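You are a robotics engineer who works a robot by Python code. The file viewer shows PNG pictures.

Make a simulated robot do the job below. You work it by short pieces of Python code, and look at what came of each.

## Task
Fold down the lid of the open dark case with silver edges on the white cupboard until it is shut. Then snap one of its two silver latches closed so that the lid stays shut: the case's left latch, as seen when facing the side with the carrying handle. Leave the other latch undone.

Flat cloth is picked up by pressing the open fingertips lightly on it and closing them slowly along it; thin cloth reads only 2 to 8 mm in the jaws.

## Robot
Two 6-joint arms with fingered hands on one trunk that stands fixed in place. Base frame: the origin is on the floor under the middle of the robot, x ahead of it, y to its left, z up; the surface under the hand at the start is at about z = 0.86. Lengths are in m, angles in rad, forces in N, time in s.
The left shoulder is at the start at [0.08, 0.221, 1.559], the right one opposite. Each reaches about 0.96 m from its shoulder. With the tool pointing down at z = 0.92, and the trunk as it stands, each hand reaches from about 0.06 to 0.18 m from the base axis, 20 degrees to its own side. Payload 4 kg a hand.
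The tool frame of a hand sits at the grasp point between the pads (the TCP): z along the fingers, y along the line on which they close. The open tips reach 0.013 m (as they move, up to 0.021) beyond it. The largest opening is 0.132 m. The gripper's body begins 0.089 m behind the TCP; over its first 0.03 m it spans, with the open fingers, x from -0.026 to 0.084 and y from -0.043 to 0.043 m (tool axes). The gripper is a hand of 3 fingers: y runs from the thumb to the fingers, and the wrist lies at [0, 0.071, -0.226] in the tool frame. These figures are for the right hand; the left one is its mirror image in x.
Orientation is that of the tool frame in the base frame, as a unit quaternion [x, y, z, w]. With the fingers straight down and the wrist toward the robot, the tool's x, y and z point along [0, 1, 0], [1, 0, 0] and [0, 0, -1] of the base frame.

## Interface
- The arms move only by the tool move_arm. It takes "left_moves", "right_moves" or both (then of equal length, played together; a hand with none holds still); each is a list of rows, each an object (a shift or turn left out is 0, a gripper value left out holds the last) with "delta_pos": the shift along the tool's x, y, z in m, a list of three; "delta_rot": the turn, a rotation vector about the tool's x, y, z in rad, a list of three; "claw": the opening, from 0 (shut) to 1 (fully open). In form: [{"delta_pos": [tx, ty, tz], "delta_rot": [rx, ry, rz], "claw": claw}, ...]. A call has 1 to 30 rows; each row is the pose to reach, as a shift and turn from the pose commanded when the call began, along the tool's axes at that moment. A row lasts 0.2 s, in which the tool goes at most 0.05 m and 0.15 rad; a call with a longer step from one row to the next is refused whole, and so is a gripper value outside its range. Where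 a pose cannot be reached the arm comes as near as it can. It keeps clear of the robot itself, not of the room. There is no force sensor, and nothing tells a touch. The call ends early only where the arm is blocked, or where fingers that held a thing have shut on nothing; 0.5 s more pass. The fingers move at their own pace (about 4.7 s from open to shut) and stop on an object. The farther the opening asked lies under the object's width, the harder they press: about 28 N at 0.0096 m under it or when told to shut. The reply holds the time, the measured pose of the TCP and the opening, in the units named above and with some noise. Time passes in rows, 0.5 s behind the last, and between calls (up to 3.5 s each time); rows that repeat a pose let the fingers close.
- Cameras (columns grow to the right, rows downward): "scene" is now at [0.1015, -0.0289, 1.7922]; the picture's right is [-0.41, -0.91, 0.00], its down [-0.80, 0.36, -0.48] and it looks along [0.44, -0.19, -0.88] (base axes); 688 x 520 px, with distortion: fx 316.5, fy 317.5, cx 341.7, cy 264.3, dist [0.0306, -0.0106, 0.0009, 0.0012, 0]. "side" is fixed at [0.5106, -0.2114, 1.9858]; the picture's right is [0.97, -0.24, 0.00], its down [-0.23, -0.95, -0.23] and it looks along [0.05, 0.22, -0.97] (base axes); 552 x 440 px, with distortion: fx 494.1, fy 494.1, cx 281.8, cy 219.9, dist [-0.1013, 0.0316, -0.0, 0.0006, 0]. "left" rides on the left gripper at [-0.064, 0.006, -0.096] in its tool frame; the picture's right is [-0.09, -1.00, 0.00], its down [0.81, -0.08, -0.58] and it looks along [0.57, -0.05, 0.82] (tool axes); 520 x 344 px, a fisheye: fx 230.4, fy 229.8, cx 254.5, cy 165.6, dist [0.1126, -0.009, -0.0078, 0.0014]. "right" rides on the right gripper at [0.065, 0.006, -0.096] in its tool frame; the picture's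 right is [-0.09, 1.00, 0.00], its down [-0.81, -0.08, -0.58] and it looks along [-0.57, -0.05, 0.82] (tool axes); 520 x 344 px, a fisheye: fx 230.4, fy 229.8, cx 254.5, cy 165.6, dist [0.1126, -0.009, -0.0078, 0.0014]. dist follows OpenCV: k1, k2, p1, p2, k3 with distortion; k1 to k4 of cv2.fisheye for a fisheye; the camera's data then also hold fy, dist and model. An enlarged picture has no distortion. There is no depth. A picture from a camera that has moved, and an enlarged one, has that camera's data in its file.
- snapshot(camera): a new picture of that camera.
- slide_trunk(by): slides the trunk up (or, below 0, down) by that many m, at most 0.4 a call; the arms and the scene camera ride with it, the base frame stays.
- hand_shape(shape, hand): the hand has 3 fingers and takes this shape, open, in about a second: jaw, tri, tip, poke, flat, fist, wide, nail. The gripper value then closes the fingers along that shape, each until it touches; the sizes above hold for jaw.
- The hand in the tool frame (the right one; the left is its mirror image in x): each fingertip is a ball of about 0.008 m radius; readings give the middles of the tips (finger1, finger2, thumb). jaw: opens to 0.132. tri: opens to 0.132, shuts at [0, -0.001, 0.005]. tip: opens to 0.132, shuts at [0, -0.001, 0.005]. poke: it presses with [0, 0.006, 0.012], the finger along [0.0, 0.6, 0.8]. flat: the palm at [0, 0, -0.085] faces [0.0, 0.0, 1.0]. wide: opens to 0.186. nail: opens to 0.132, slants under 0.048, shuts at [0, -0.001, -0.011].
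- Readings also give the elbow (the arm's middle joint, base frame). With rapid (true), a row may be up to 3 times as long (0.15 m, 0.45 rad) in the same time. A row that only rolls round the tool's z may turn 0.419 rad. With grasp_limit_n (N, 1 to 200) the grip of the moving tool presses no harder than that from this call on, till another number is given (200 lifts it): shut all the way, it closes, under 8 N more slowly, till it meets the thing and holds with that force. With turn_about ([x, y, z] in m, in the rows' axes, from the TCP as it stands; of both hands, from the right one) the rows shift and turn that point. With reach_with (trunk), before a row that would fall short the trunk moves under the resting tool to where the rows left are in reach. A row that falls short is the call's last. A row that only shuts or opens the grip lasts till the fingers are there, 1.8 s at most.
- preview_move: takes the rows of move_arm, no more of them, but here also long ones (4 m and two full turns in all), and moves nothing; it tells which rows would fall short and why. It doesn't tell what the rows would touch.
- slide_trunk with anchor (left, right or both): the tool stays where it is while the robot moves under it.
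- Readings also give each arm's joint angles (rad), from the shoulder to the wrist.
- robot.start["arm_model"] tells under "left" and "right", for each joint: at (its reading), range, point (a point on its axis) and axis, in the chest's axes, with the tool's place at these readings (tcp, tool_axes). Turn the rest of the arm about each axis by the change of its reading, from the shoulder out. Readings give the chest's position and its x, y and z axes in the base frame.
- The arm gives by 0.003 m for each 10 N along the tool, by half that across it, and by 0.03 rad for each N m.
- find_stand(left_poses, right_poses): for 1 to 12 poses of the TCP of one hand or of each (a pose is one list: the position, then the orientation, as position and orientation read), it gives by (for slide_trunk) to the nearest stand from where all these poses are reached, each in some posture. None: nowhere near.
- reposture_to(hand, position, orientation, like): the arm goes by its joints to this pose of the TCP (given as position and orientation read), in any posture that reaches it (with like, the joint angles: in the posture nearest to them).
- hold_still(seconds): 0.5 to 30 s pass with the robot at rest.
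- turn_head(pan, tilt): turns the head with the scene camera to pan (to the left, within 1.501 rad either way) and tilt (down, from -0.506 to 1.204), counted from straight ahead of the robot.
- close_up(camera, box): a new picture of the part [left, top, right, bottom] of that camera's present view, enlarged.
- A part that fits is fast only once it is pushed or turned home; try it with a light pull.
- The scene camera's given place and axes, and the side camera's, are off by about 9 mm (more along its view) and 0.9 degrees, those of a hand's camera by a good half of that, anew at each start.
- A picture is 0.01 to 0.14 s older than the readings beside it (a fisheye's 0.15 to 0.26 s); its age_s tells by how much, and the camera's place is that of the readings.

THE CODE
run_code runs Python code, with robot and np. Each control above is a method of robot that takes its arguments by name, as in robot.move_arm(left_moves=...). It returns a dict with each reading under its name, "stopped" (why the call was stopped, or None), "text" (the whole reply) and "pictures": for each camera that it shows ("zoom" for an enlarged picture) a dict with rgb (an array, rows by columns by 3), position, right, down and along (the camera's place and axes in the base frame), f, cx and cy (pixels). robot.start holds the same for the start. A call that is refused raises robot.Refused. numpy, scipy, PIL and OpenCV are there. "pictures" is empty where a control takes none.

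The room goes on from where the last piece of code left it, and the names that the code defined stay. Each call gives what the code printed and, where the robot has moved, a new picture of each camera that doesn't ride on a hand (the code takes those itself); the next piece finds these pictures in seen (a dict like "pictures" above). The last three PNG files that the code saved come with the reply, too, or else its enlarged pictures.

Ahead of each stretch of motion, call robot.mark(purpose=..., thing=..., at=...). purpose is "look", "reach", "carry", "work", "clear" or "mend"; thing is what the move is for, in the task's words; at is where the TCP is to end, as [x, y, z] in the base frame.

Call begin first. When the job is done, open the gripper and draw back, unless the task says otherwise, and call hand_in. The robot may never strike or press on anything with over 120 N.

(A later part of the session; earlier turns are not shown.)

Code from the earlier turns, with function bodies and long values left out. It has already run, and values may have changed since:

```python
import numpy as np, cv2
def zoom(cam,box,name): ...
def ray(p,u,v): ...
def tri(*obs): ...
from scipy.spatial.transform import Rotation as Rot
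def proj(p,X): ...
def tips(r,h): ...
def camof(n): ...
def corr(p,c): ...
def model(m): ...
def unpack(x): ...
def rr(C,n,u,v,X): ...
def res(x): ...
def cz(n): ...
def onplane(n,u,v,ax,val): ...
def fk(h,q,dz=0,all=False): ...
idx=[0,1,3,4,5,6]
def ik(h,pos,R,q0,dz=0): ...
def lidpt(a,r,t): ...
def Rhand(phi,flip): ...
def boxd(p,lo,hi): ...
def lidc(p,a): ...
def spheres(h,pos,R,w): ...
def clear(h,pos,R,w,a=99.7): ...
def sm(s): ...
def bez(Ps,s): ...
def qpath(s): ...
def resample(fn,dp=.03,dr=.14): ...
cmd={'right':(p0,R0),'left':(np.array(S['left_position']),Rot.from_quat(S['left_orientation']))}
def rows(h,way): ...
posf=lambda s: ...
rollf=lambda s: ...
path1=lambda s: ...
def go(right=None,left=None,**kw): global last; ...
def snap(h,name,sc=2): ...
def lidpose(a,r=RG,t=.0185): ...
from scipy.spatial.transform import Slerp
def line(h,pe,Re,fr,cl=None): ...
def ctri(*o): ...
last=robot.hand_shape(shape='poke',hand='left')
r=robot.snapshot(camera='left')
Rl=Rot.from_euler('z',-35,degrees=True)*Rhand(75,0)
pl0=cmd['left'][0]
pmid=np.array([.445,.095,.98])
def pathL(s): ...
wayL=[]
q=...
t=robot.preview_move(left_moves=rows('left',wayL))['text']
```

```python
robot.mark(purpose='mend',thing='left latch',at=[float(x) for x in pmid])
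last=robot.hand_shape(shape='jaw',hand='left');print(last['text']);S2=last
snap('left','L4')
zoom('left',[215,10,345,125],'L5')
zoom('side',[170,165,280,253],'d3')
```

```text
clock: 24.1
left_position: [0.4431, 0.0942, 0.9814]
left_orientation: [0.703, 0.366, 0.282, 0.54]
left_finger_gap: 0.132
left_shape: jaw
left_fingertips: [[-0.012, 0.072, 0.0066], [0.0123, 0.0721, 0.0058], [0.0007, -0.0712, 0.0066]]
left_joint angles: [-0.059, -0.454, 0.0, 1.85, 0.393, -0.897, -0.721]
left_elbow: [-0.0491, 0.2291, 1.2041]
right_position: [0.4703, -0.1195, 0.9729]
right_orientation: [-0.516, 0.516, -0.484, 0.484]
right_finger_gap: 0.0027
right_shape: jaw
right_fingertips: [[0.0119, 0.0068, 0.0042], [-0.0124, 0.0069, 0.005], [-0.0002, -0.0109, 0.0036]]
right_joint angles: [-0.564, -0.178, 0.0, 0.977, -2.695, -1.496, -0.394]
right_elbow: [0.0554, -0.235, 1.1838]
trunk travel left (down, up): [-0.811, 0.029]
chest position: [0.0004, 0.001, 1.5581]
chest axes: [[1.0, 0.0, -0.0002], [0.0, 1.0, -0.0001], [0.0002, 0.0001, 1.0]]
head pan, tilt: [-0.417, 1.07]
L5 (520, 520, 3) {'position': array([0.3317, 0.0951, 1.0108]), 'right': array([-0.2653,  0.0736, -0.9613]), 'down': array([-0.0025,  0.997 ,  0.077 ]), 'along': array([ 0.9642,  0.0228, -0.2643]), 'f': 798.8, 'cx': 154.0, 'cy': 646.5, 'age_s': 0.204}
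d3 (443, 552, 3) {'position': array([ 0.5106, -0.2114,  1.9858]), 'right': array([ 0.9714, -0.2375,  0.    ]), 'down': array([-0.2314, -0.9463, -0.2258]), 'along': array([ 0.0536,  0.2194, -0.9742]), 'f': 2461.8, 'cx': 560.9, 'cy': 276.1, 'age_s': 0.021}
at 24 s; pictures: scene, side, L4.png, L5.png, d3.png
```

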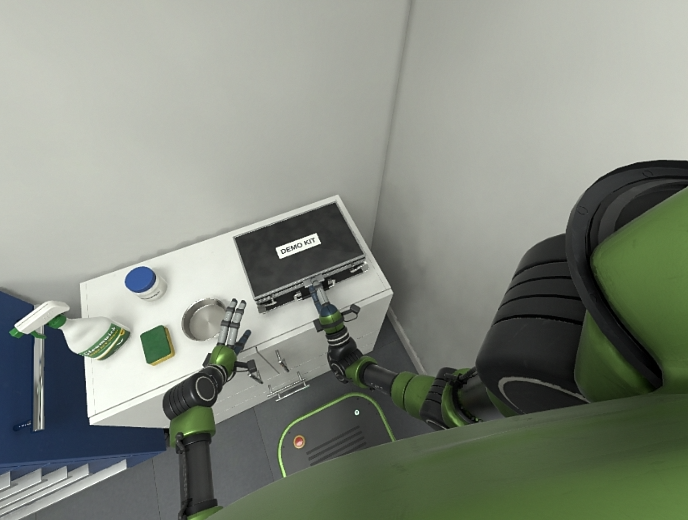

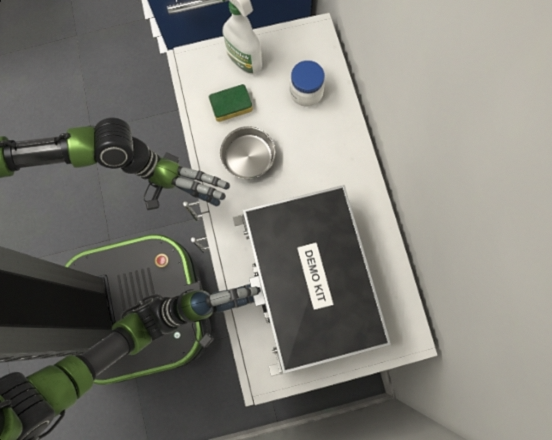

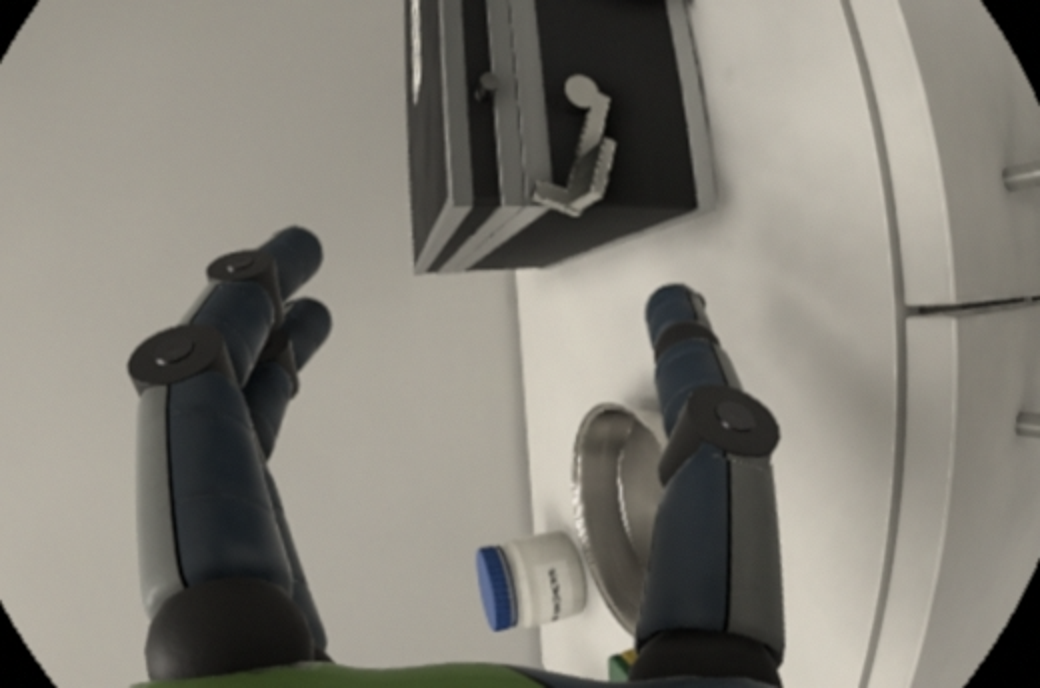

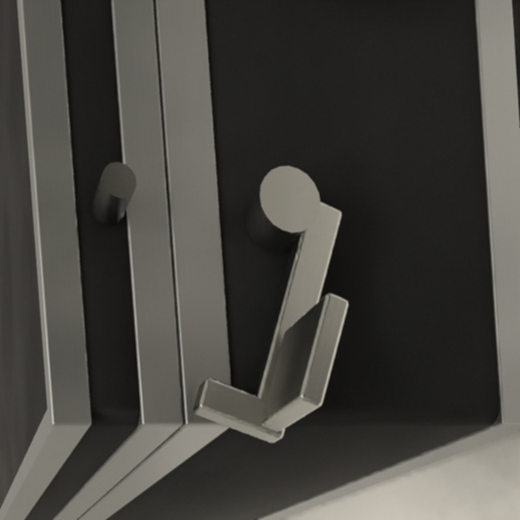

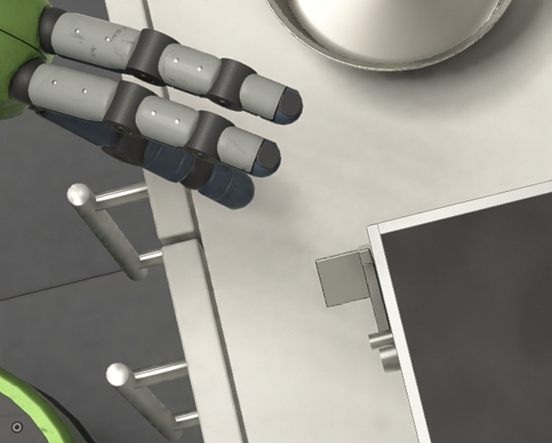

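```python
pv=onplane('L5',290,199,0,.4817);print('pivot',pv,'pin',onplane('L5',119,181,0,.4796))
for nm,u,v in(('top in',327,293),('bot in',348,302),('top out',300,398),('bot out',321,405)):print(nm,onplane('L5',u,v,0,.4641))
for nm,u,v in(('arm0',341,212),('arm1',281,440),('tip in',208,379),('tip out',199,406)):print(nm,onplane('L5',u,v,0,.4845))
zoom('left',[270,60,400,200],'L6')
zoom('side',[170,165,280,253],'d4')
zoom('scene',[215,285,295,355],'c4')
pv_=robot.preview_move(left_moves=[{'delta_pos':[0,0,0]}]);print(pv_['text'])
Rm=Rot.from_quat(S2['left_orientation']);th=np.array(S2['left_position'])+Rm.apply([0,-.075,.0045])
print(th,[proj(cz(n),th) for n in('L6','d4','c4')])
```

```text
pivot [0.4817 0.0035 0.9298] pin [0.4796 0.0038 0.9679]
top in [0.4641 0.031  0.9324]
bot in [0.4641 0.0326 0.928 ]
top out [0.4641 0.0512 0.9396]
bot out [0.4641 0.0525 0.9353]
arm0 [0.4845 0.0039 0.9162]
arm1 [0.4845 0.0542 0.9345]
tip in [0.4845 0.0412 0.9503]
tip out [0.4845 0.0469 0.9528]
L6 (520, 520, 3) {'position': array([0.3317, 0.0951, 1.0108]), 'right': array([-0.2653,  0.0736, -0.9613]), 'down': array([-0.0025,  0.997 ,  0.077 ]), 'along': array([ 0.9642,  0.0228, -0.2643]), 'f': 741.7, 'cx': -38.3, 'cy': 397.1, 'age_s': 0.204}
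d4 (443, 552, 3) {'position': array([ 0.5106, -0.2114,  1.9858]), 'right': array([ 0.9714, -0.2375,  0.    ]), 'down': array([-0.2314, -0.9463, -0.2258]), 'along': array([ 0.0536,  0.2194, -0.9742]), 'f': 2461.8, 'cx': 560.9, 'cy': 276.1, 'age_s': 0.021}
c4 (516, 688, 3) {'position': array([ 0.0955, -0.0287,  1.7925]), 'right': array([-0.4058, -0.9139,  0.0002]), 'down': array([-0.8019,  0.356 , -0.4798]), 'along': array([ 0.4385, -0.1949, -0.8774]), 'f': 2349.0, 'cx': 985.5, 'cy': -152.6, 'age_s': 0.034}
every row is in reach
left fingertips at the last pose, as now bent (base frame): [[0.457, 0.071, 1.05], [0.471, 0.091, 1.05], [0.434, 0.102, 0.91]]
[0.4309 0.1028 0.9078] [array([367.3996, 406.5724]), array([226.2066, 190.3054]), array([293.9563, 367.2446])]
at 24 s; pictures: scene, side, L6.png, d4.png, c4.png
```

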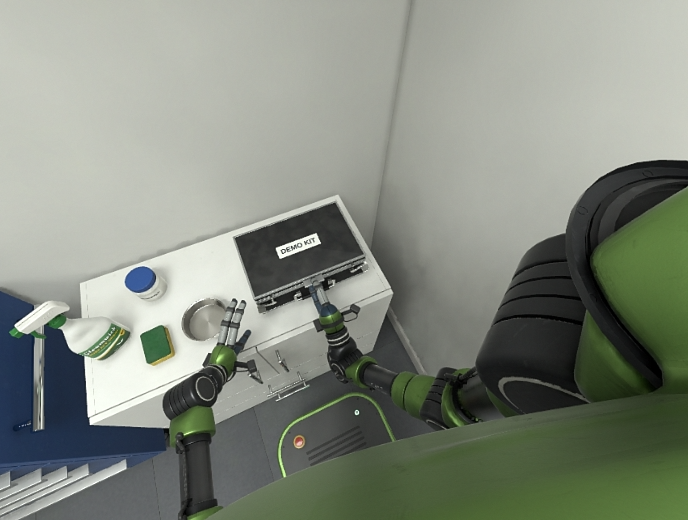

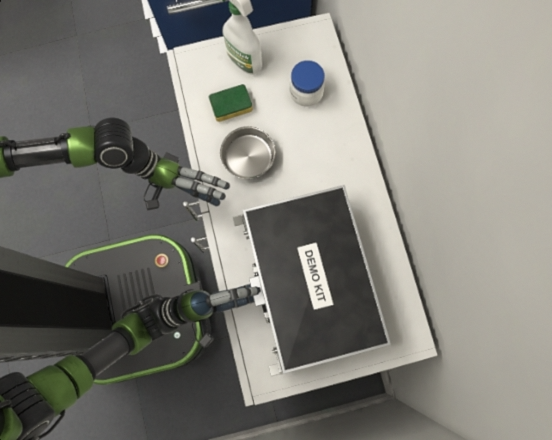

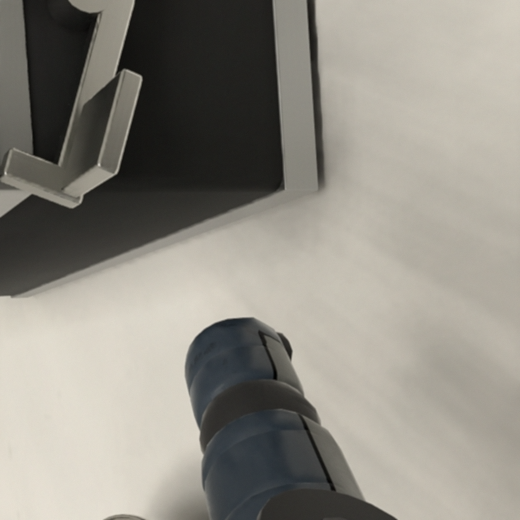

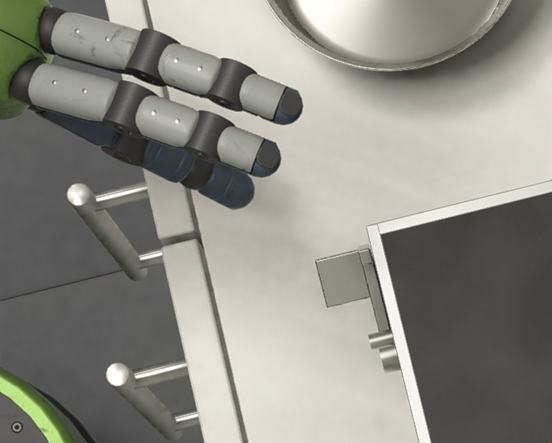

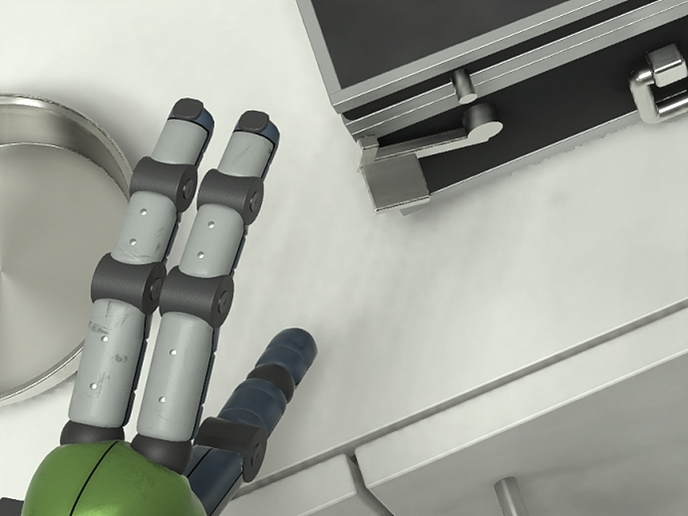

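```python
PV=np.array([.474,.005,.9315]);TH=np.array([0,-.075,.0045])
cmd['left']=(cmd['left'][0]+np.array([-.0015,-.0005,.0012]),cmd['left'][1])
def latchpose(a,r=.037,t=-.0215,x=0):
    a=np.radians(a);b=PV+r*np.array([0,np.cos(a),np.sin(a)])+t*np.array([0,-np.sin(a),np.cos(a)])+[x,0,0]
    return b-Rl.apply(TH),Rl
pa=latchpose(10)[0];pc=cmd['left'][0]
w1=[(bez([pc,pa+[-.012,.02,-.008],pa],s),Rl,1.0) for s in(.12,.3,.52,.76,1)]
w2=[(*latchpose(a),1.0) for a in(16,22,29,37,45,53,61,67,72)]
print([ (w[0]+Rl.apply(TH)) for w in w1+w2])
t=robot.preview_move(left_moves=rows('left',w1+w2+[(*latchpose(95),1.)]))['text'];print(t)
if t.startswith('every'):
    robot.mark(purpose='reach',thing='left latch',at=[float(x) for x in pa])
    go(left=w1);print('thumb',tips(last,'left')[2])
    zoom('scene',[245,280,305,325],'c5')
    if not last['stopped'] and np.linalg.norm(tips(last,'left')[2]-(pa+Rl.apply(TH)))<.004:
        robot.mark(purpose='work',thing='left latch',at=[float(x) for x in latchpose(90)[0]])
        go(left=w2);print('thumb',tips(last,'left')[2])
    snap('left','L7');zoom('scene',[245,280,305,325],'c6')
```

```text
[array([0.4383, 0.0943, 0.908 ]), array([0.448 , 0.082 , 0.9089]), array([0.4581, 0.0685, 0.9106]), array([0.4672, 0.0558, 0.9133]), array([0.474 , 0.0452, 0.9168]), array([0.474 , 0.0465, 0.921 ]), array([0.474 , 0.0474, 0.9254]), array([0.474 , 0.0478, 0.9306]), array([0.474 , 0.0475, 0.9366]), array([0.474 , 0.0464, 0.9425]), array([0.474 , 0.0444, 0.9481]), array([0.474 , 0.0417, 0.9534]), array([0.474 , 0.0392, 0.9572]), array([0.474 , 0.0369, 0.96  ])]
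every row is in reach
left fingertips at the last pose, as now bent (base frame): [[0.5, -0.009, 1.112], [0.513, 0.01, 1.113], [0.477, 0.022, 0.972]]
left err [-0.0001  0.0007 -0.0006] [ 0.0011 -0.0015  0.0003]
clock: 25.7
left_position: [0.4862, 0.0372, 0.9898]
left_orientation: [0.704, 0.366, 0.282, 0.54]
left_finger_gap: 0.1312
left_shape: jaw
left_fingertips: [[-0.0121, 0.0741, 0.0052], [0.0114, 0.0739, 0.0053], [0.0003, -0.0747, 0.004]]
left_joint angles: [-0.278, -0.325, 0.0, 1.789, 0.241, -0.892, -0.431]
left_elbow: [-0.0015, 0.2433, 1.1918]
right_position: [0.4703, -0.1196, 0.9729]
right_orientation: [-0.516, 0.516, -0.483, 0.484]
right_finger_gap: 0.0027
right_shape: jaw
right_fingertips: [[0.0119, 0.0068, 0.0042], [-0.0124, 0.0069, 0.005], [-0.0002, -0.0109, 0.0036]]
right_joint angles: [-0.564, -0.178, 0.0, 0.977, -2.693, -1.496, -0.394]
right_elbow: [0.0554, -0.235, 1.1838]
left joints allow a turn about the tool's z of: [2.443, -3.142]
trunk travel left (down, up): [-0.811, 0.029]
chest position: [0.0007, 0.0009, 1.5582]
chest axes: [[1.0, 0.0, -0.0004], [0.0, 1.0, 0.0], [0.0004, 0.0, 1.0]]
head pan, tilt: [-0.417, 1.07]
thumb [0.4738 0.0464 0.9166]
c5 (516, 688, 3) {'position': array([ 0.0959, -0.0289,  1.7925]), 'right': array([-0.4058, -0.914 ,  0.0002]), 'down': array([-0.802 ,  0.356 , -0.4796]), 'along': array([ 0.4383, -0.1948, -0.8775]), 'f': 3637.9, 'cx': 1109.2, 'cy': -179.2, 'age_s': 0.05}
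left err [ 0.0001 -0.0001 -0.0012] [0.005  0.0005 0.0007]
clock: 28.0
left_position: [0.4864, 0.0281, 1.0325]
left_orientation: [0.705, 0.366, 0.282, 0.538]
left_finger_gap: 0.1317
left_shape: jaw
left_fingertips: [[-0.0121, 0.0741, 0.0052], [0.0114, 0.0739, 0.0053], [0.0003, -0.0747, 0.004]]
left_joint angles: [-0.311, -0.337, 0.0, 1.925, 0.199, -1.009, -0.358]
left_elbow: [-0.0025, 0.2483, 1.1932]
right_position: [0.4703, -0.1195, 0.9729]
right_orientation: [-0.515, 0.517, -0.484, 0.483]
right_finger_gap: 0.0027
right_shape: jaw
right_fingertips: [[0.0119, 0.0068, 0.0042], [-0.0124, 0.0069, 0.005], [-0.0002, -0.0109, 0.0036]]
right_joint angles: [-0.564, -0.178, 0.0, 0.977, -2.693, -1.496, -0.394]
right_elbow: [0.0554, -0.235, 1.1838]
left joints allow a turn about the tool's z of: [2.443, -3.142]
trunk travel left (down, up): [-0.811, 0.029]
chest position: [0.0007, 0.0011, 1.5581]
chest axes: [[1.0, 0.0, -0.0004], [0.0, 1.0, -0.0001], [0.0004, 0.0001, 1.0]]
head pan, tilt: [-0.417, 1.07]
thumb [0.4739 0.0376 0.9594]
c6 (516, 688, 3) {'position': array([ 0.0958, -0.0286,  1.7925]), 'right': array([-0.4058, -0.914 ,  0.0003]), 'down': array([-0.802 ,  0.356 , -0.4797]), 'along': array([ 0.4383, -0.1949, -0.8774]), 'f': 3637.9, 'cx': 1109.2, 'cy': -179.2, 'age_s': 0.032}
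at 28 s; pictures: scene, side, c5.png, L7.png, c6.png
```

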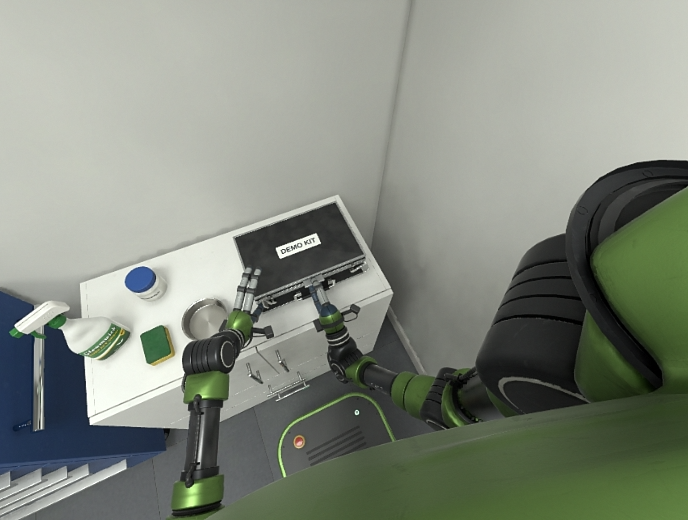

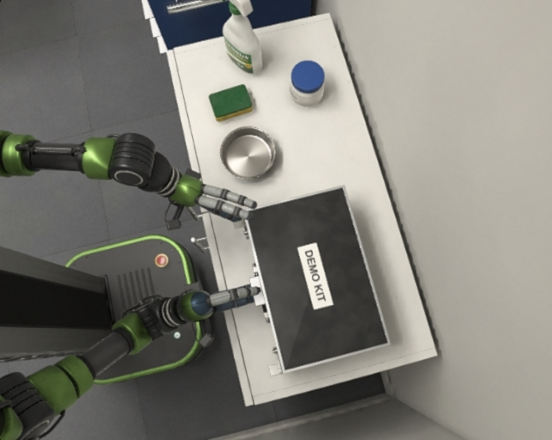

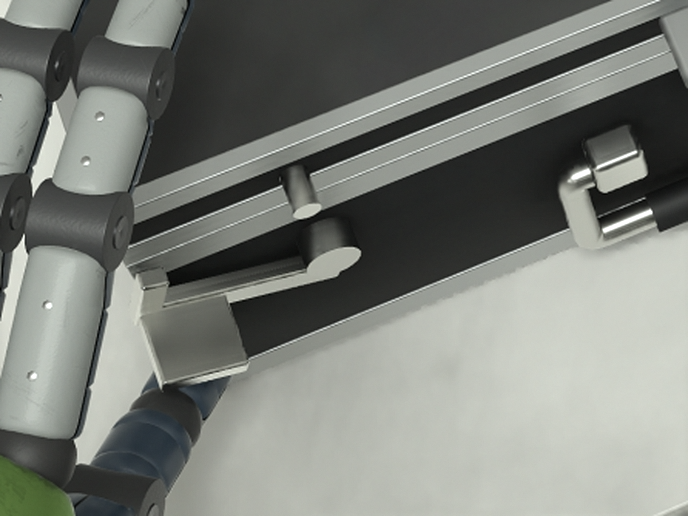

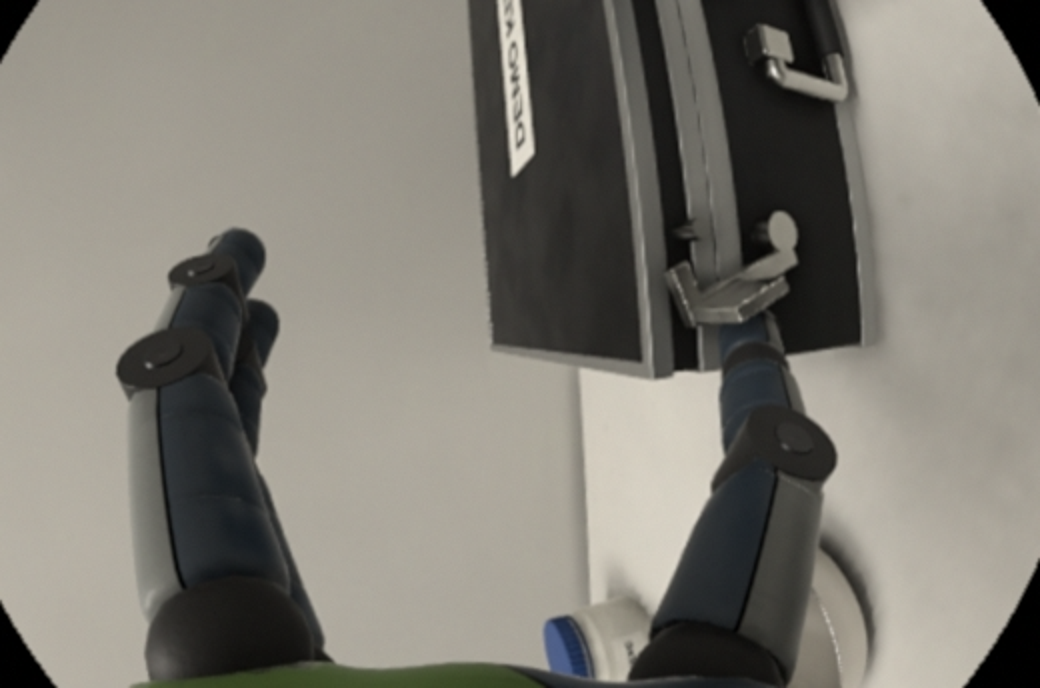

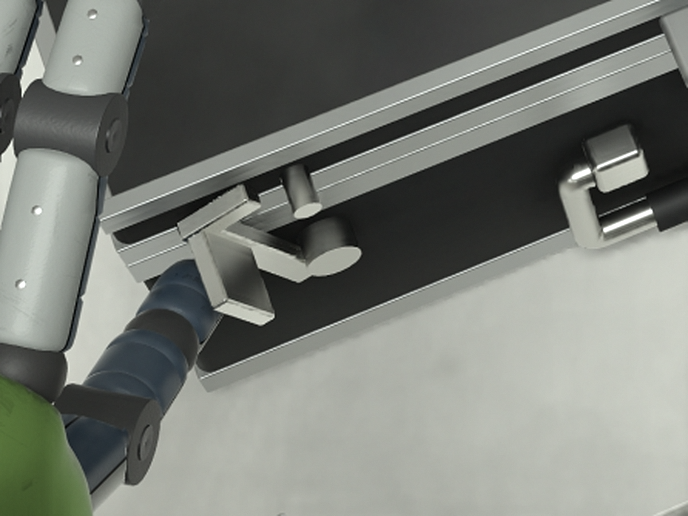

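```python
a1=onplane('c6',274,317,0,.4641);a2=onplane('c6',229,299,0,.4641);print('angle',np.degrees(np.arctan2(*(a2-a1)[[2,1]])))
go(left=[(*latchpose(a),1.0) for a in(76,81,86,90,93)]);print('thumb',tips(last,'left')[2])
zoom('left',[310,105,420,205],'L8');zoom('scene',[245,280,305,325],'c7');zoom('right',[245,225,345,305],'R13')
```

```text
angle 70.25422898159329
left err [-0.0002  0.0009 -0.0016] [ 0.0031 -0.0018 -0.0006]
clock: 29.4
left_position: [0.4861, 0.0168, 1.0416]
left_orientation: [0.704, 0.365, 0.282, 0.539]
left_finger_gap: 0.1317
left_shape: jaw
left_fingertips: [[-0.0121, 0.0741, 0.0052], [0.0114, 0.0739, 0.0053], [0.0003, -0.0747, 0.004]]
left_joint angles: [-0.356, -0.328, 0.0, 1.944, 0.166, -1.03, -0.3]
left_elbow: [-0.0007, 0.2492, 1.1896]
right_position: [0.4704, -0.1195, 0.9729]
right_orientation: [-0.515, 0.517, -0.484, 0.483]
right_finger_gap: 0.0027
right_shape: jaw
right_fingertips: [[0.0119, 0.0068, 0.0042], [-0.0124, 0.0069, 0.005], [-0.0002, -0.0109, 0.0036]]
right_joint angles: [-0.564, -0.178, 0.0, 0.977, -2.693, -1.496, -0.394]
right_elbow: [0.0554, -0.235, 1.1838]
left joints allow a turn about the tool's z of: [2.618, -3.142]
trunk travel left (down, up): [-0.811, 0.029]
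chest position: [0.0007, 0.0011, 1.5582]
chest axes: [[1.0, 0.0, -0.0004], [0.0, 1.0, -0.0001], [0.0004, 0.0001, 1.0]]
head pan, tilt: [-0.417, 1.07]
thumb [0.4737 0.0262 0.9684]
L8 (520, 520, 3) {'position': array([0.3752, 0.0174, 1.0722]), 'right': array([-0.2637,  0.0772, -0.9615]), 'down': array([-0.0035,  0.9967,  0.081 ]), 'along': array([ 0.9646,  0.0247, -0.2625]), 'f': 885.6, 'cx': -216.3, 'cy': 308.2, 'age_s': 0.203}
c7 (516, 688, 3) {'position': array([ 0.0959, -0.0286,  1.7925]), 'right': array([-0.4058, -0.914 ,  0.0003]), 'down': array([-0.802 ,  0.356 , -0.4797]), 'along': array([ 0.4383, -0.1949, -0.8774]), 'f': 3637.9, 'cx': 1109.2, 'cy': -179.2, 'age_s': 0.032}
R13 (520, 520, 3) {'position': array([ 0.3746, -0.1833,  0.9731]), 'right': array([-0.0648,  0.0923, -0.9937]), 'down': array([-0.5679,  0.8153,  0.1128]), 'along': array([ 0.8205,  0.5715, -0.0004]), 'f': 1057.5, 'cx': 47.4, 'cy': -243.7, 'age_s': 0.247}
at 29 s; pictures: scene, side, L8.png, c7.png, R13.png
```

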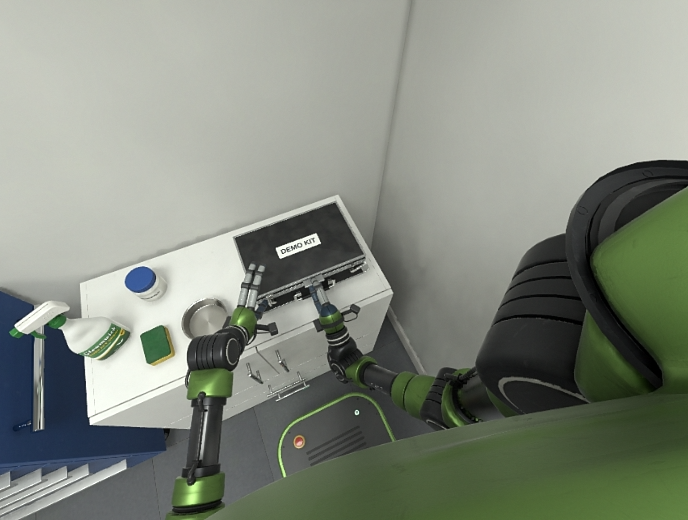

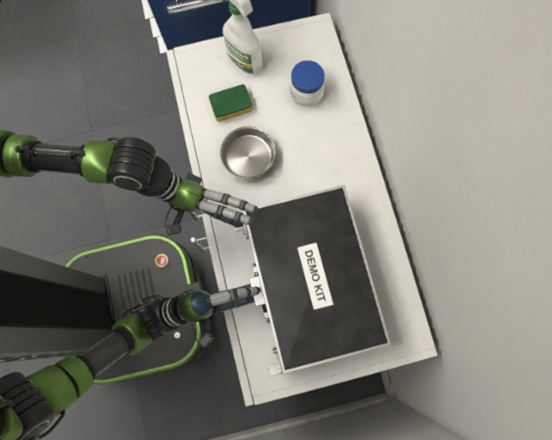

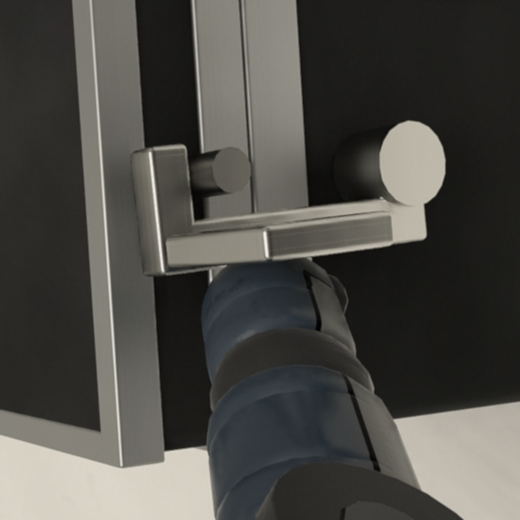

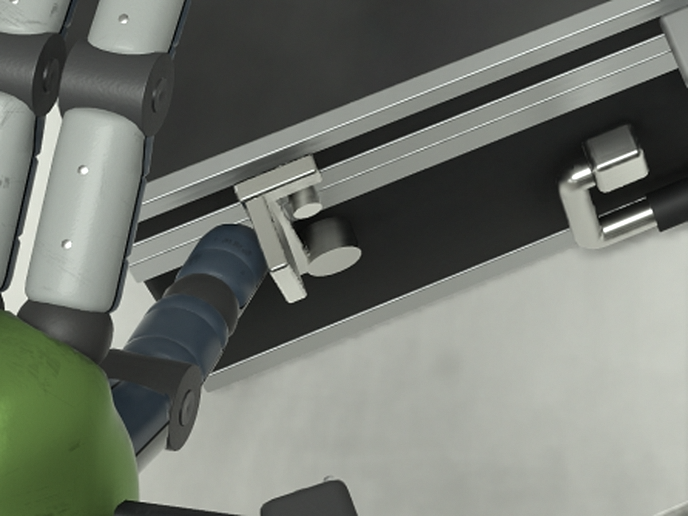

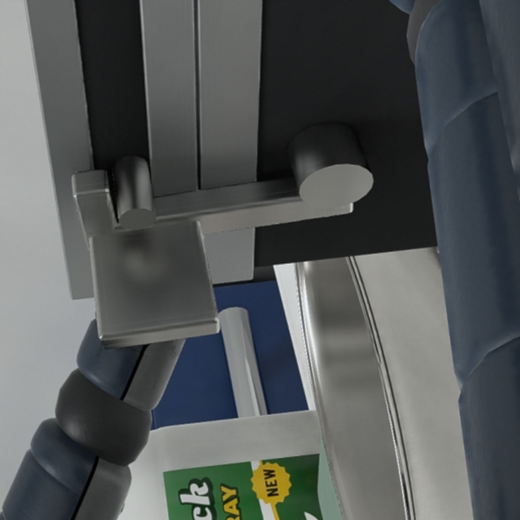

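```python
def ang(n,p1,p2,x):
    a1=onplane(n,*p1,0,x);a2=onplane(n,*p2,0,x);return np.degrees(np.arctan2(*(a2-a1)[[2,1]]))
print('angle',ang('L8',(425,239),(165,275),.4845),'case edge',ang('L8',(520,403),(122,466),.4905),'pivot-pin',np.degrees(np.arctan2(*(onplane('L8',232,169,0,.4796)-onplane('L8',412,163,0,.4817))[[2,1]])))
go(left=[(*latchpose(a),1.0) for a in(94.5,96)]);print('thumb',tips(last,'left')[2])
zoom('left',[310,105,420,205],'L9');zoom('scene',[245,280,305,325],'c8');zoom('right',[245,225,345,305],'R14')
```

```text
angle 87.35040978083438 case edge 89.51115763151557 pivot-pin 90.27146060936117
left err [-0.0001  0.001  -0.0005] [ 0.0081  0.0008 -0.0009]
clock: 30.4
left_position: [0.4862, 0.0149, 1.0437]
left_orientation: [0.706, 0.365, 0.282, 0.537]
left_finger_gap: 0.1317
left_shape: jaw
left_fingertips: [[-0.0121, 0.0741, 0.0052], [0.0114, 0.0739, 0.0053], [-0.0006, -0.0747, 0.0053]]
left_joint angles: [-0.363, -0.326, 0.0, 1.95, 0.159, -1.035, -0.291]
left_elbow: [-0.0009, 0.2496, 1.1894]
right_position: [0.4703, -0.1195, 0.9729]
right_orientation: [-0.516, 0.517, -0.484, 0.483]
right_finger_gap: 0.0027
right_shape: jaw
right_fingertips: [[0.0119, 0.0068, 0.0042], [-0.0124, 0.0069, 0.005], [-0.0002, -0.0109, 0.0036]]
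right_joint angles: [-0.564, -0.178, 0.0, 0.977, -2.695, -1.496, -0.394]
right_elbow: [0.0554, -0.235, 1.1838]
left joints allow a turn about the tool's z of: [2.618, -3.142]
trunk travel left (down, up): [-0.811, 0.029]
chest position: [0.0006, 0.0014, 1.5582]
chest axes: [[1.0, 0.0001, -0.0003], [-0.0001, 1.0, -0.0003], [0.0003, 0.0003, 1.0]]
head pan, tilt: [-0.417, 1.07]
thumb [0.4742 0.0232 0.9702]
L9 (520, 520, 3) {'position': array([0.3745, 0.0149, 1.0728]), 'right': array([-0.2631,  0.0808, -0.9614]), 'down': array([-0.002 ,  0.9965,  0.0843]), 'along': array([ 0.9648,  0.024 , -0.2619]), 'f': 885.6, 'cx': -216.3, 'cy': 308.2, 'age_s': 0.203}
c8 (516, 688, 3) {'position': array([ 0.0957, -0.0283,  1.7925]), 'right': array([-0.4058, -0.914 ,  0.0004]), 'down': array([-0.802 ,  0.3558, -0.4798]), 'along': array([ 0.4384, -0.195 , -0.8774]), 'f': 3637.9, 'cx': 1109.2, 'cy': -179.2, 'age_s': 0.032}
R14 (520, 520, 3) {'position': array([ 0.3746, -0.1832,  0.9732]), 'right': array([-0.0648,  0.0921, -0.9937]), 'down': array([-0.5678,  0.8154,  0.1126]), 'along': array([ 0.8206,  0.5715, -0.0006]), 'f': 1057.5, 'cx': 47.4, 'cy': -243.7, 'age_s': 0.246}
at 30 s; pictures: scene, side, L9.png, c8.png, R14.png
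```

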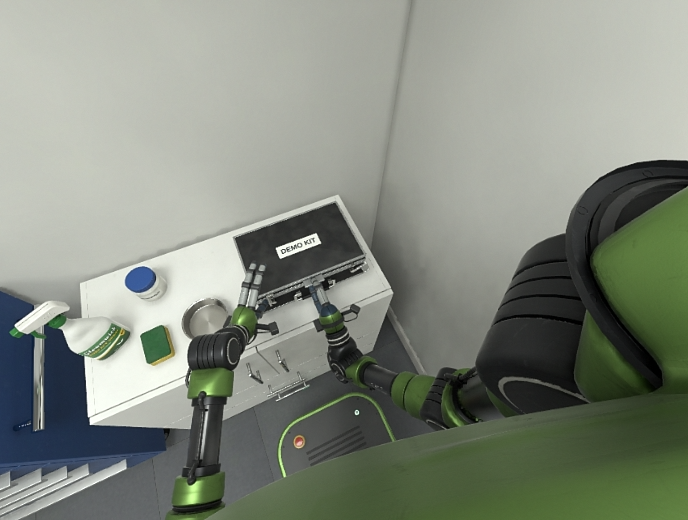

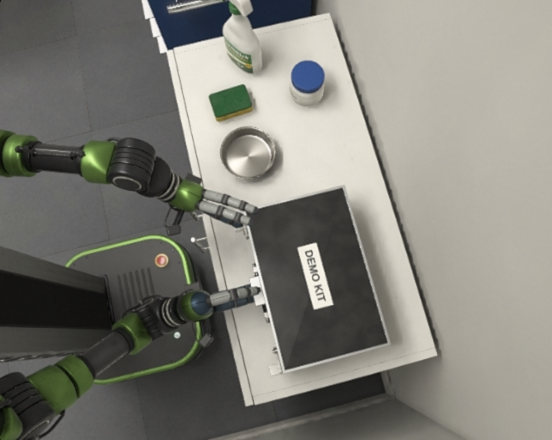

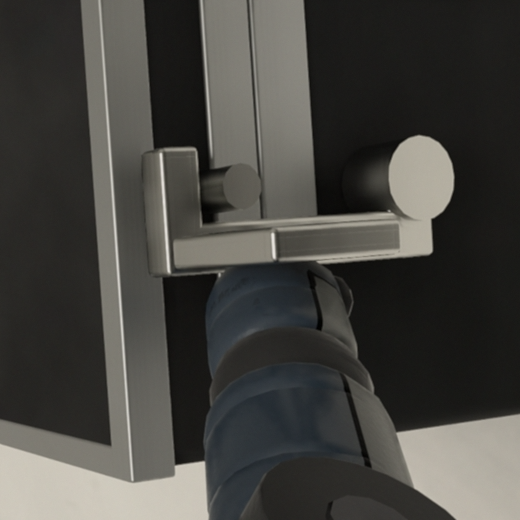

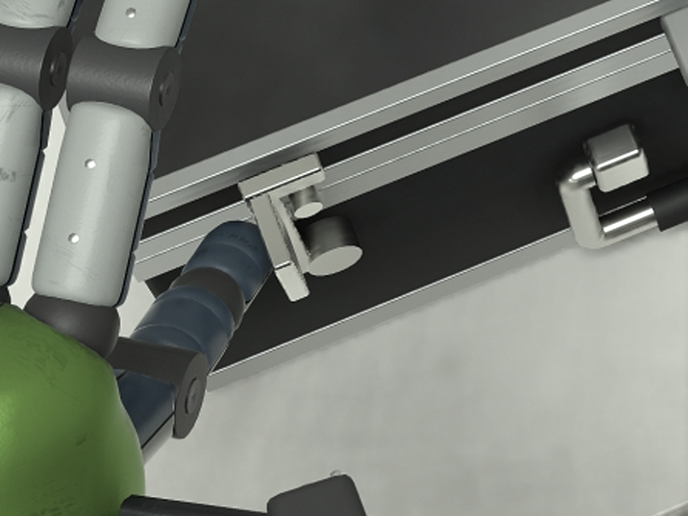

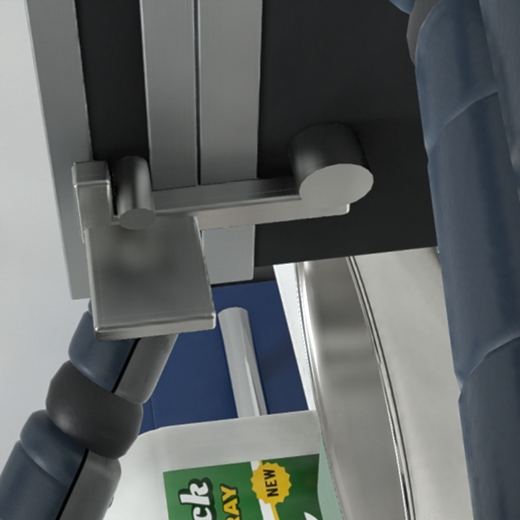

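```python
print('angle',ang('L9',(432,254),(173,276),.4845))
go(left=[(*latchpose(a),1.0) for a in(97.5,99)]);print('thumb',tips(last,'left')[2])
zoom('left',[310,105,420,205],'L10');zoom('scene',[245,280,305,325],'c9');zoom('right',[245,225,345,305],'R15')
```

```text
angle 90.1465190279241
left err [ 0.0002  0.0016 -0.0005] [ 0.0094 -0.0017 -0.0012]
clock: 31.4
left_position: [0.4865, 0.0134, 1.0445]
left_orientation: [0.706, 0.364, 0.283, 0.537]
left_finger_gap: 0.1312
left_shape: jaw
left_fingertips: [[-0.0121, 0.0741, 0.0052], [0.0114, 0.0739, 0.0053], [-0.0004, -0.0761, 0.0033]]
left_joint angles: [-0.37, -0.325, 0.0, 1.95, 0.152, -1.035, -0.284]
left_elbow: [0.0008, 0.2538, 1.1932]
right_position: [0.4704, -0.1194, 0.9729]
right_orientation: [-0.516, 0.517, -0.484, 0.483]
right_finger_gap: 0.0027
right_shape: jaw
right_fingertips: [[0.0119, 0.0068, 0.0042], [-0.0124, 0.0069, 0.005], [-0.0002, -0.0109, 0.0036]]
right_joint angles: [-0.564, -0.178, 0.0, 0.977, -2.693, -1.496, -0.394]
right_elbow: [0.0549, -0.2387, 1.1819]
left joints allow a turn about the tool's z of: [2.618, -3.142]
trunk travel left (down, up): [-0.811, 0.029]
chest position: [0.0007, -0.0006, 1.5582]
chest axes: [[1.0, 0.0001, -0.0005], [-0.0001, 1.0, -0.0005], [0.0005, 0.0005, 1.0]]
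head pan, tilt: [-0.417, 1.07]
thumb [0.4729 0.0233 0.9702]
L10 (520, 520, 3) {'position': array([0.3742, 0.0133, 1.0738]), 'right': array([-0.2632,  0.0817, -0.9613]), 'down': array([-0.0022,  0.9964,  0.0853]), 'along': array([ 0.9647,  0.0245, -0.2621]), 'f': 885.6, 'cx': -216.3, 'cy': 308.2, 'age_s': 0.202}
c9 (516, 688, 3) {'position': array([ 0.0961, -0.0281,  1.7925]), 'right': array([-0.4058, -0.914 ,  0.0006]), 'down': array([-0.8021,  0.3558, -0.4797]), 'along': array([ 0.4382, -0.1952, -0.8774]), 'f': 3637.9, 'cx': 1109.2, 'cy': -179.2, 'age_s': 0.031}
R15 (520, 520, 3) {'position': array([ 0.3746, -0.1831,  0.9732]), 'right': array([-0.0648,  0.092 , -0.9937]), 'down': array([-0.5676,  0.8155,  0.1125]), 'along': array([ 0.8207,  0.5713, -0.0007]), 'f': 1057.5, 'cx': 47.4, 'cy': -243.7, 'age_s': 0.246}
at 31 s; pictures: scene, side, L10.png, c9.png, R15.png
```

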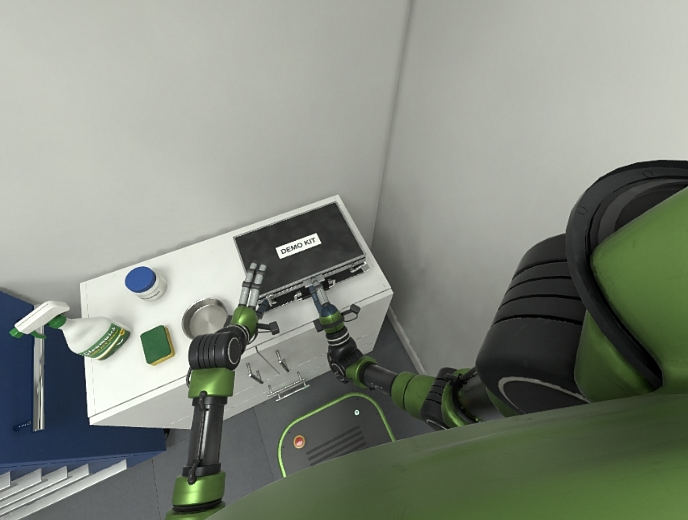

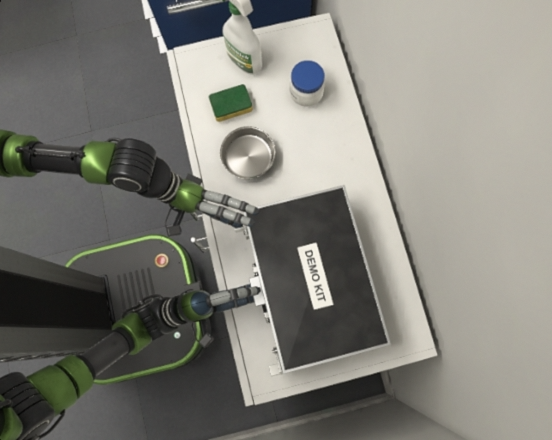

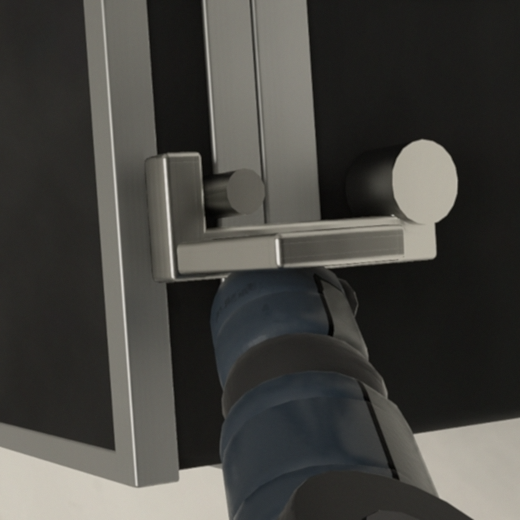

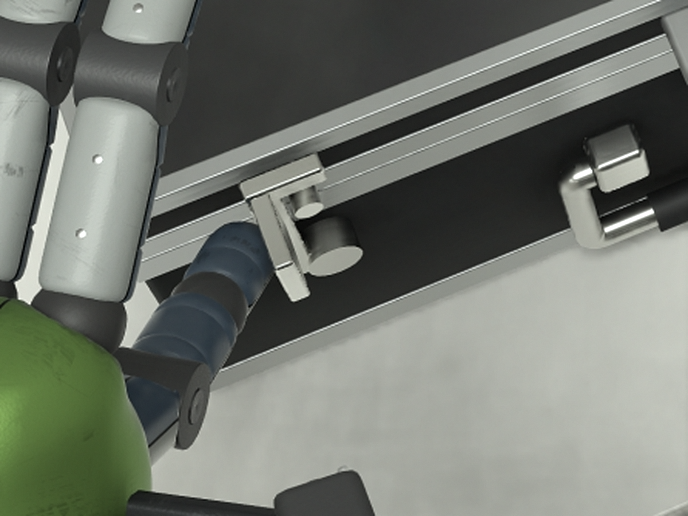

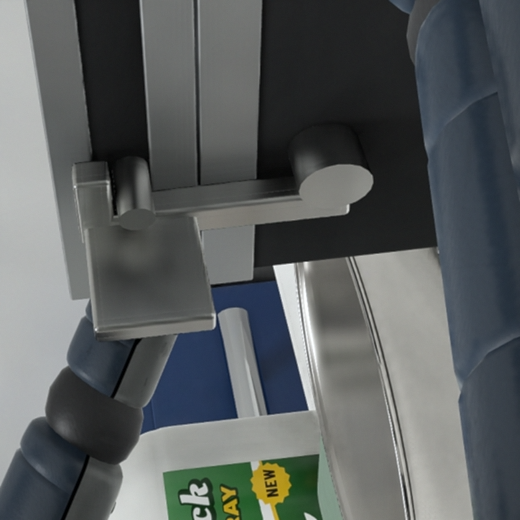

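```python
pl,_=cmd['left'];pr,Rr=cmd['right']
ple=pl+[-.085,.10,.02];pre=pr+[-.085,-.02,.015]
N=11
wl=[(bez([pl,pl+[-.005,.03,0],ple],sm((i+1)/N)),Rl,1.0) for i in range(N)]
Rre=Rhand(80,1);sl=Slerp([0,1],Rot.concatenate([Rr,Rre]))
fr=[0,0,.004,.012,.05,.15,.32,.53,.74,.91,1]
wr=[(bez([pr,pr+[-.04,0,.001],pre],f),sl(f*f),c) for f,c in zip(fr,[.2,.2,.2,.25,.25,.3,.35,.4,.45,.5,.5])]
t=robot.preview_move(left_moves=rows('left',wl),right_moves=rows('right',wr))['text'];print(t)
print(ik('right',pre,Rre,last['right_joint angles']))
if t.startswith('every'):
    robot.mark(purpose='clear',thing='case',at=[float(x) for x in pre])
    go(left=wl,right=wr)
    zoom('scene',[225,190,395,325],'z1');zoom('scene',[245,280,305,325],'z2');zoom('side',[210,170,420,390],'z3')
```

```text
every row is in reach
left fingertips at the last pose, as now bent (base frame): [[0.414, 0.088, 1.135], [0.428, 0.108, 1.135], [0.388, 0.122, 0.99]]
right fingertips at the last pose, as now bent (base frame): [[0.392, -0.151, 0.978], [0.392, -0.127, 0.978], [0.394, -0.139, 0.996]]
(array([-0.8392, -0.4469,  0.    ,  1.3224, -2.4347, -1.4466, -0.6136]), np.float64(2.408672811793324e-10), np.float64(0.42761203772727896))
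right err [ 0.0004 -0.0009 -0.001 ] [-0.0023 -0.0003 -0.0038]
left err [-0.      0.0008 -0.0002] [ 0.0029  0.0012 -0.001 ]
clock: 35.0
left_position: [0.4013, 0.1126, 1.0648]
left_orientation: [0.705, 0.366, 0.281, 0.539]
left_finger_gap: 0.1318
left_shape: jaw
left_fingertips: [[-0.0121, 0.0741, 0.0052], [0.0114, 0.0739, 0.0053], [-0.0001, -0.0753, 0.0035]]
left_joint angles: [0.038, -0.611, 0.0, 2.182, 0.4, -1.096, -0.749]
left_elbow: [-0.1049, 0.2129, 1.2287]
right_position: [0.3888, -0.1399, 0.9848]
right_orientation: [-0.541, 0.542, -0.456, 0.453]
right_finger_gap: 0.0654
right_shape: jaw
right_fingertips: [[0.0117, 0.0403, 0.0046], [-0.0127, 0.0414, 0.0043], [0.0003, -0.0421, 0.0036]]
right_joint angles: [-0.848, -0.445, 0.0, 1.316, -2.429, -1.457, -0.62]
right_elbow: [-0.0004, -0.3184, 1.2025]
left joints allow a turn about the tool's z of: [2.094, -0.873]
right joints allow a turn about the tool's z of: [3.665, -0.349]
trunk travel left (down, up): [-0.811, 0.029]
chest position: [0.0006, -0.0002, 1.5583]
chest axes: [[1.0, 0.0, -0.0003], [0.0, 1.0, 0.0001], [0.0003, -0.0001, 1.0]]
head pan, tilt: [-0.417, 1.07]
z1 (516, 688, 3) {'position': array([ 0.0957, -0.0291,  1.7925]), 'right': array([-0.4058, -0.914 ,  0.    ]), 'down': array([-0.8019,  0.3561, -0.4797]), 'along': array([ 0.4384, -0.1947, -0.8774]), 'f': 1214.6, 'cx': 465.1, 'cy': 284.0, 'age_s': 0.03}
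z2 (516, 688, 3) {'position': array([ 0.0957, -0.0291,  1.7925]), 'right': array([-0.4058, -0.914 ,  0.    ]), 'down': array([-0.8019,  0.3561, -0.4797]), 'along': array([ 0.4384, -0.1947, -0.8774]), 'f': 3637.9, 'cx': 1109.2, 'cy': -179.2, 'age_s': 0.03}
z3 (443, 552, 3) {'position': array([ 0.5106, -0.2114,  1.9858]), 'right': array([ 0.9714, -0.2375,  0.    ]), 'down': array([-0.2314, -0.9463, -0.2258]), 'along': array([ 0.0536,  0.2194, -0.9742]), 'f': 978.0, 'cx': 208.6, 'cy': 99.5, 'age_s': 0.017}
at 35 s; pictures: scene, side, z1.png, z2.png, z3.png
```

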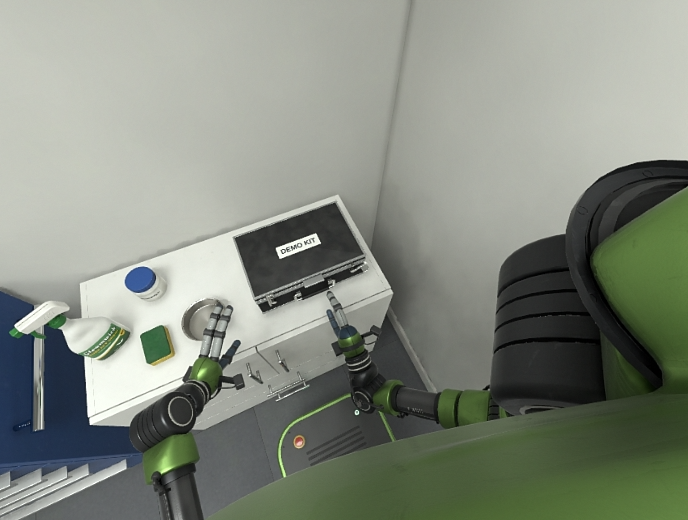

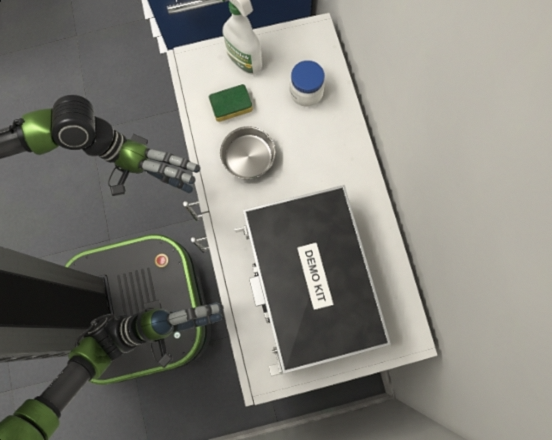

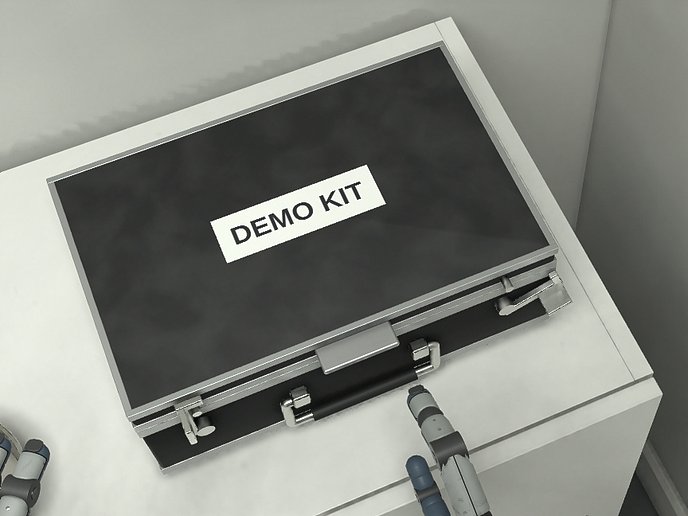

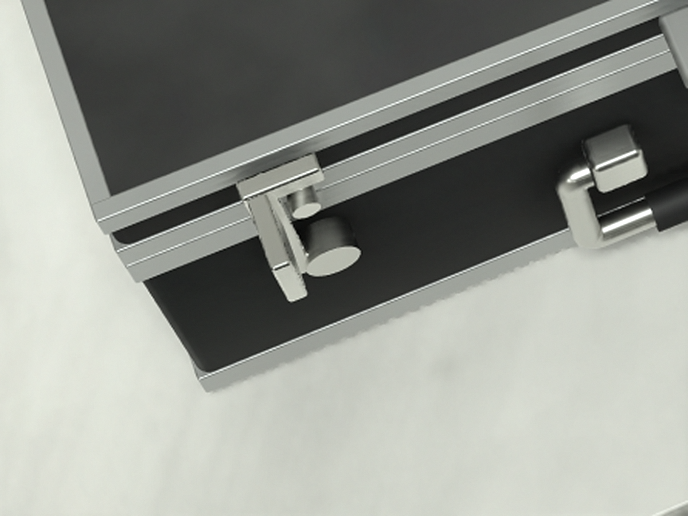

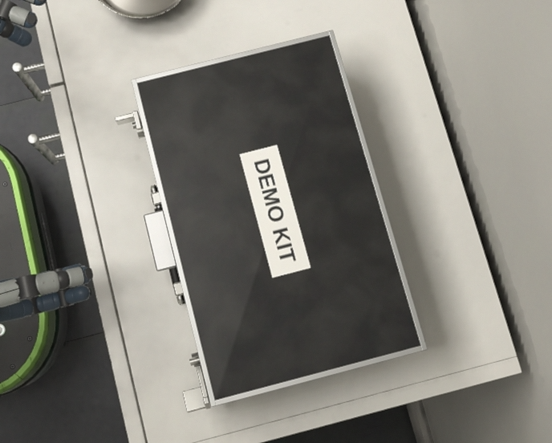

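```python
p=robot.snapshot(camera='left')['pictures']['left'];u,v=proj(p,[.48,.008,.955]);print(u,v)
zoom('left',[int(u-40),int(max(0,v-40)),int(u+40),int(max(0,v-40)+80)],'L11')
```

```text
329.5660499295695 51.911943079911566
L11 (520, 520, 3) {'position': array([0.2902, 0.1134, 1.0951]), 'right': array([-0.2635,  0.0741, -0.9618]), 'down': array([-0.0042,  0.997 ,  0.078 ]), 'along': array([ 0.9646,  0.0246, -0.2624]), 'f': 1104.6, 'cx': -153.6, 'cy': 888.6, 'age_s': 0.201}
at 35 s; pictures: L11.png
```

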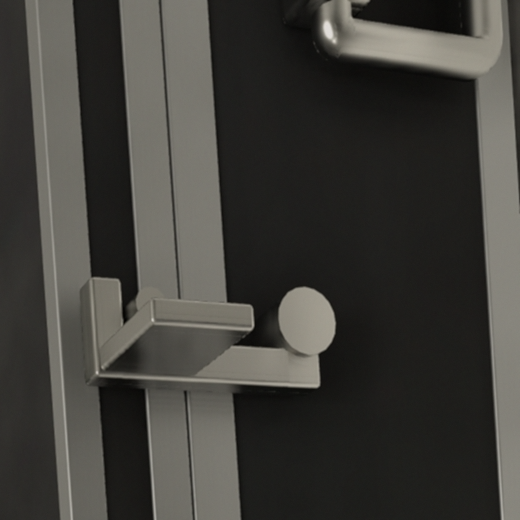

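Request:
hand_in()

```text
Handed in.
```

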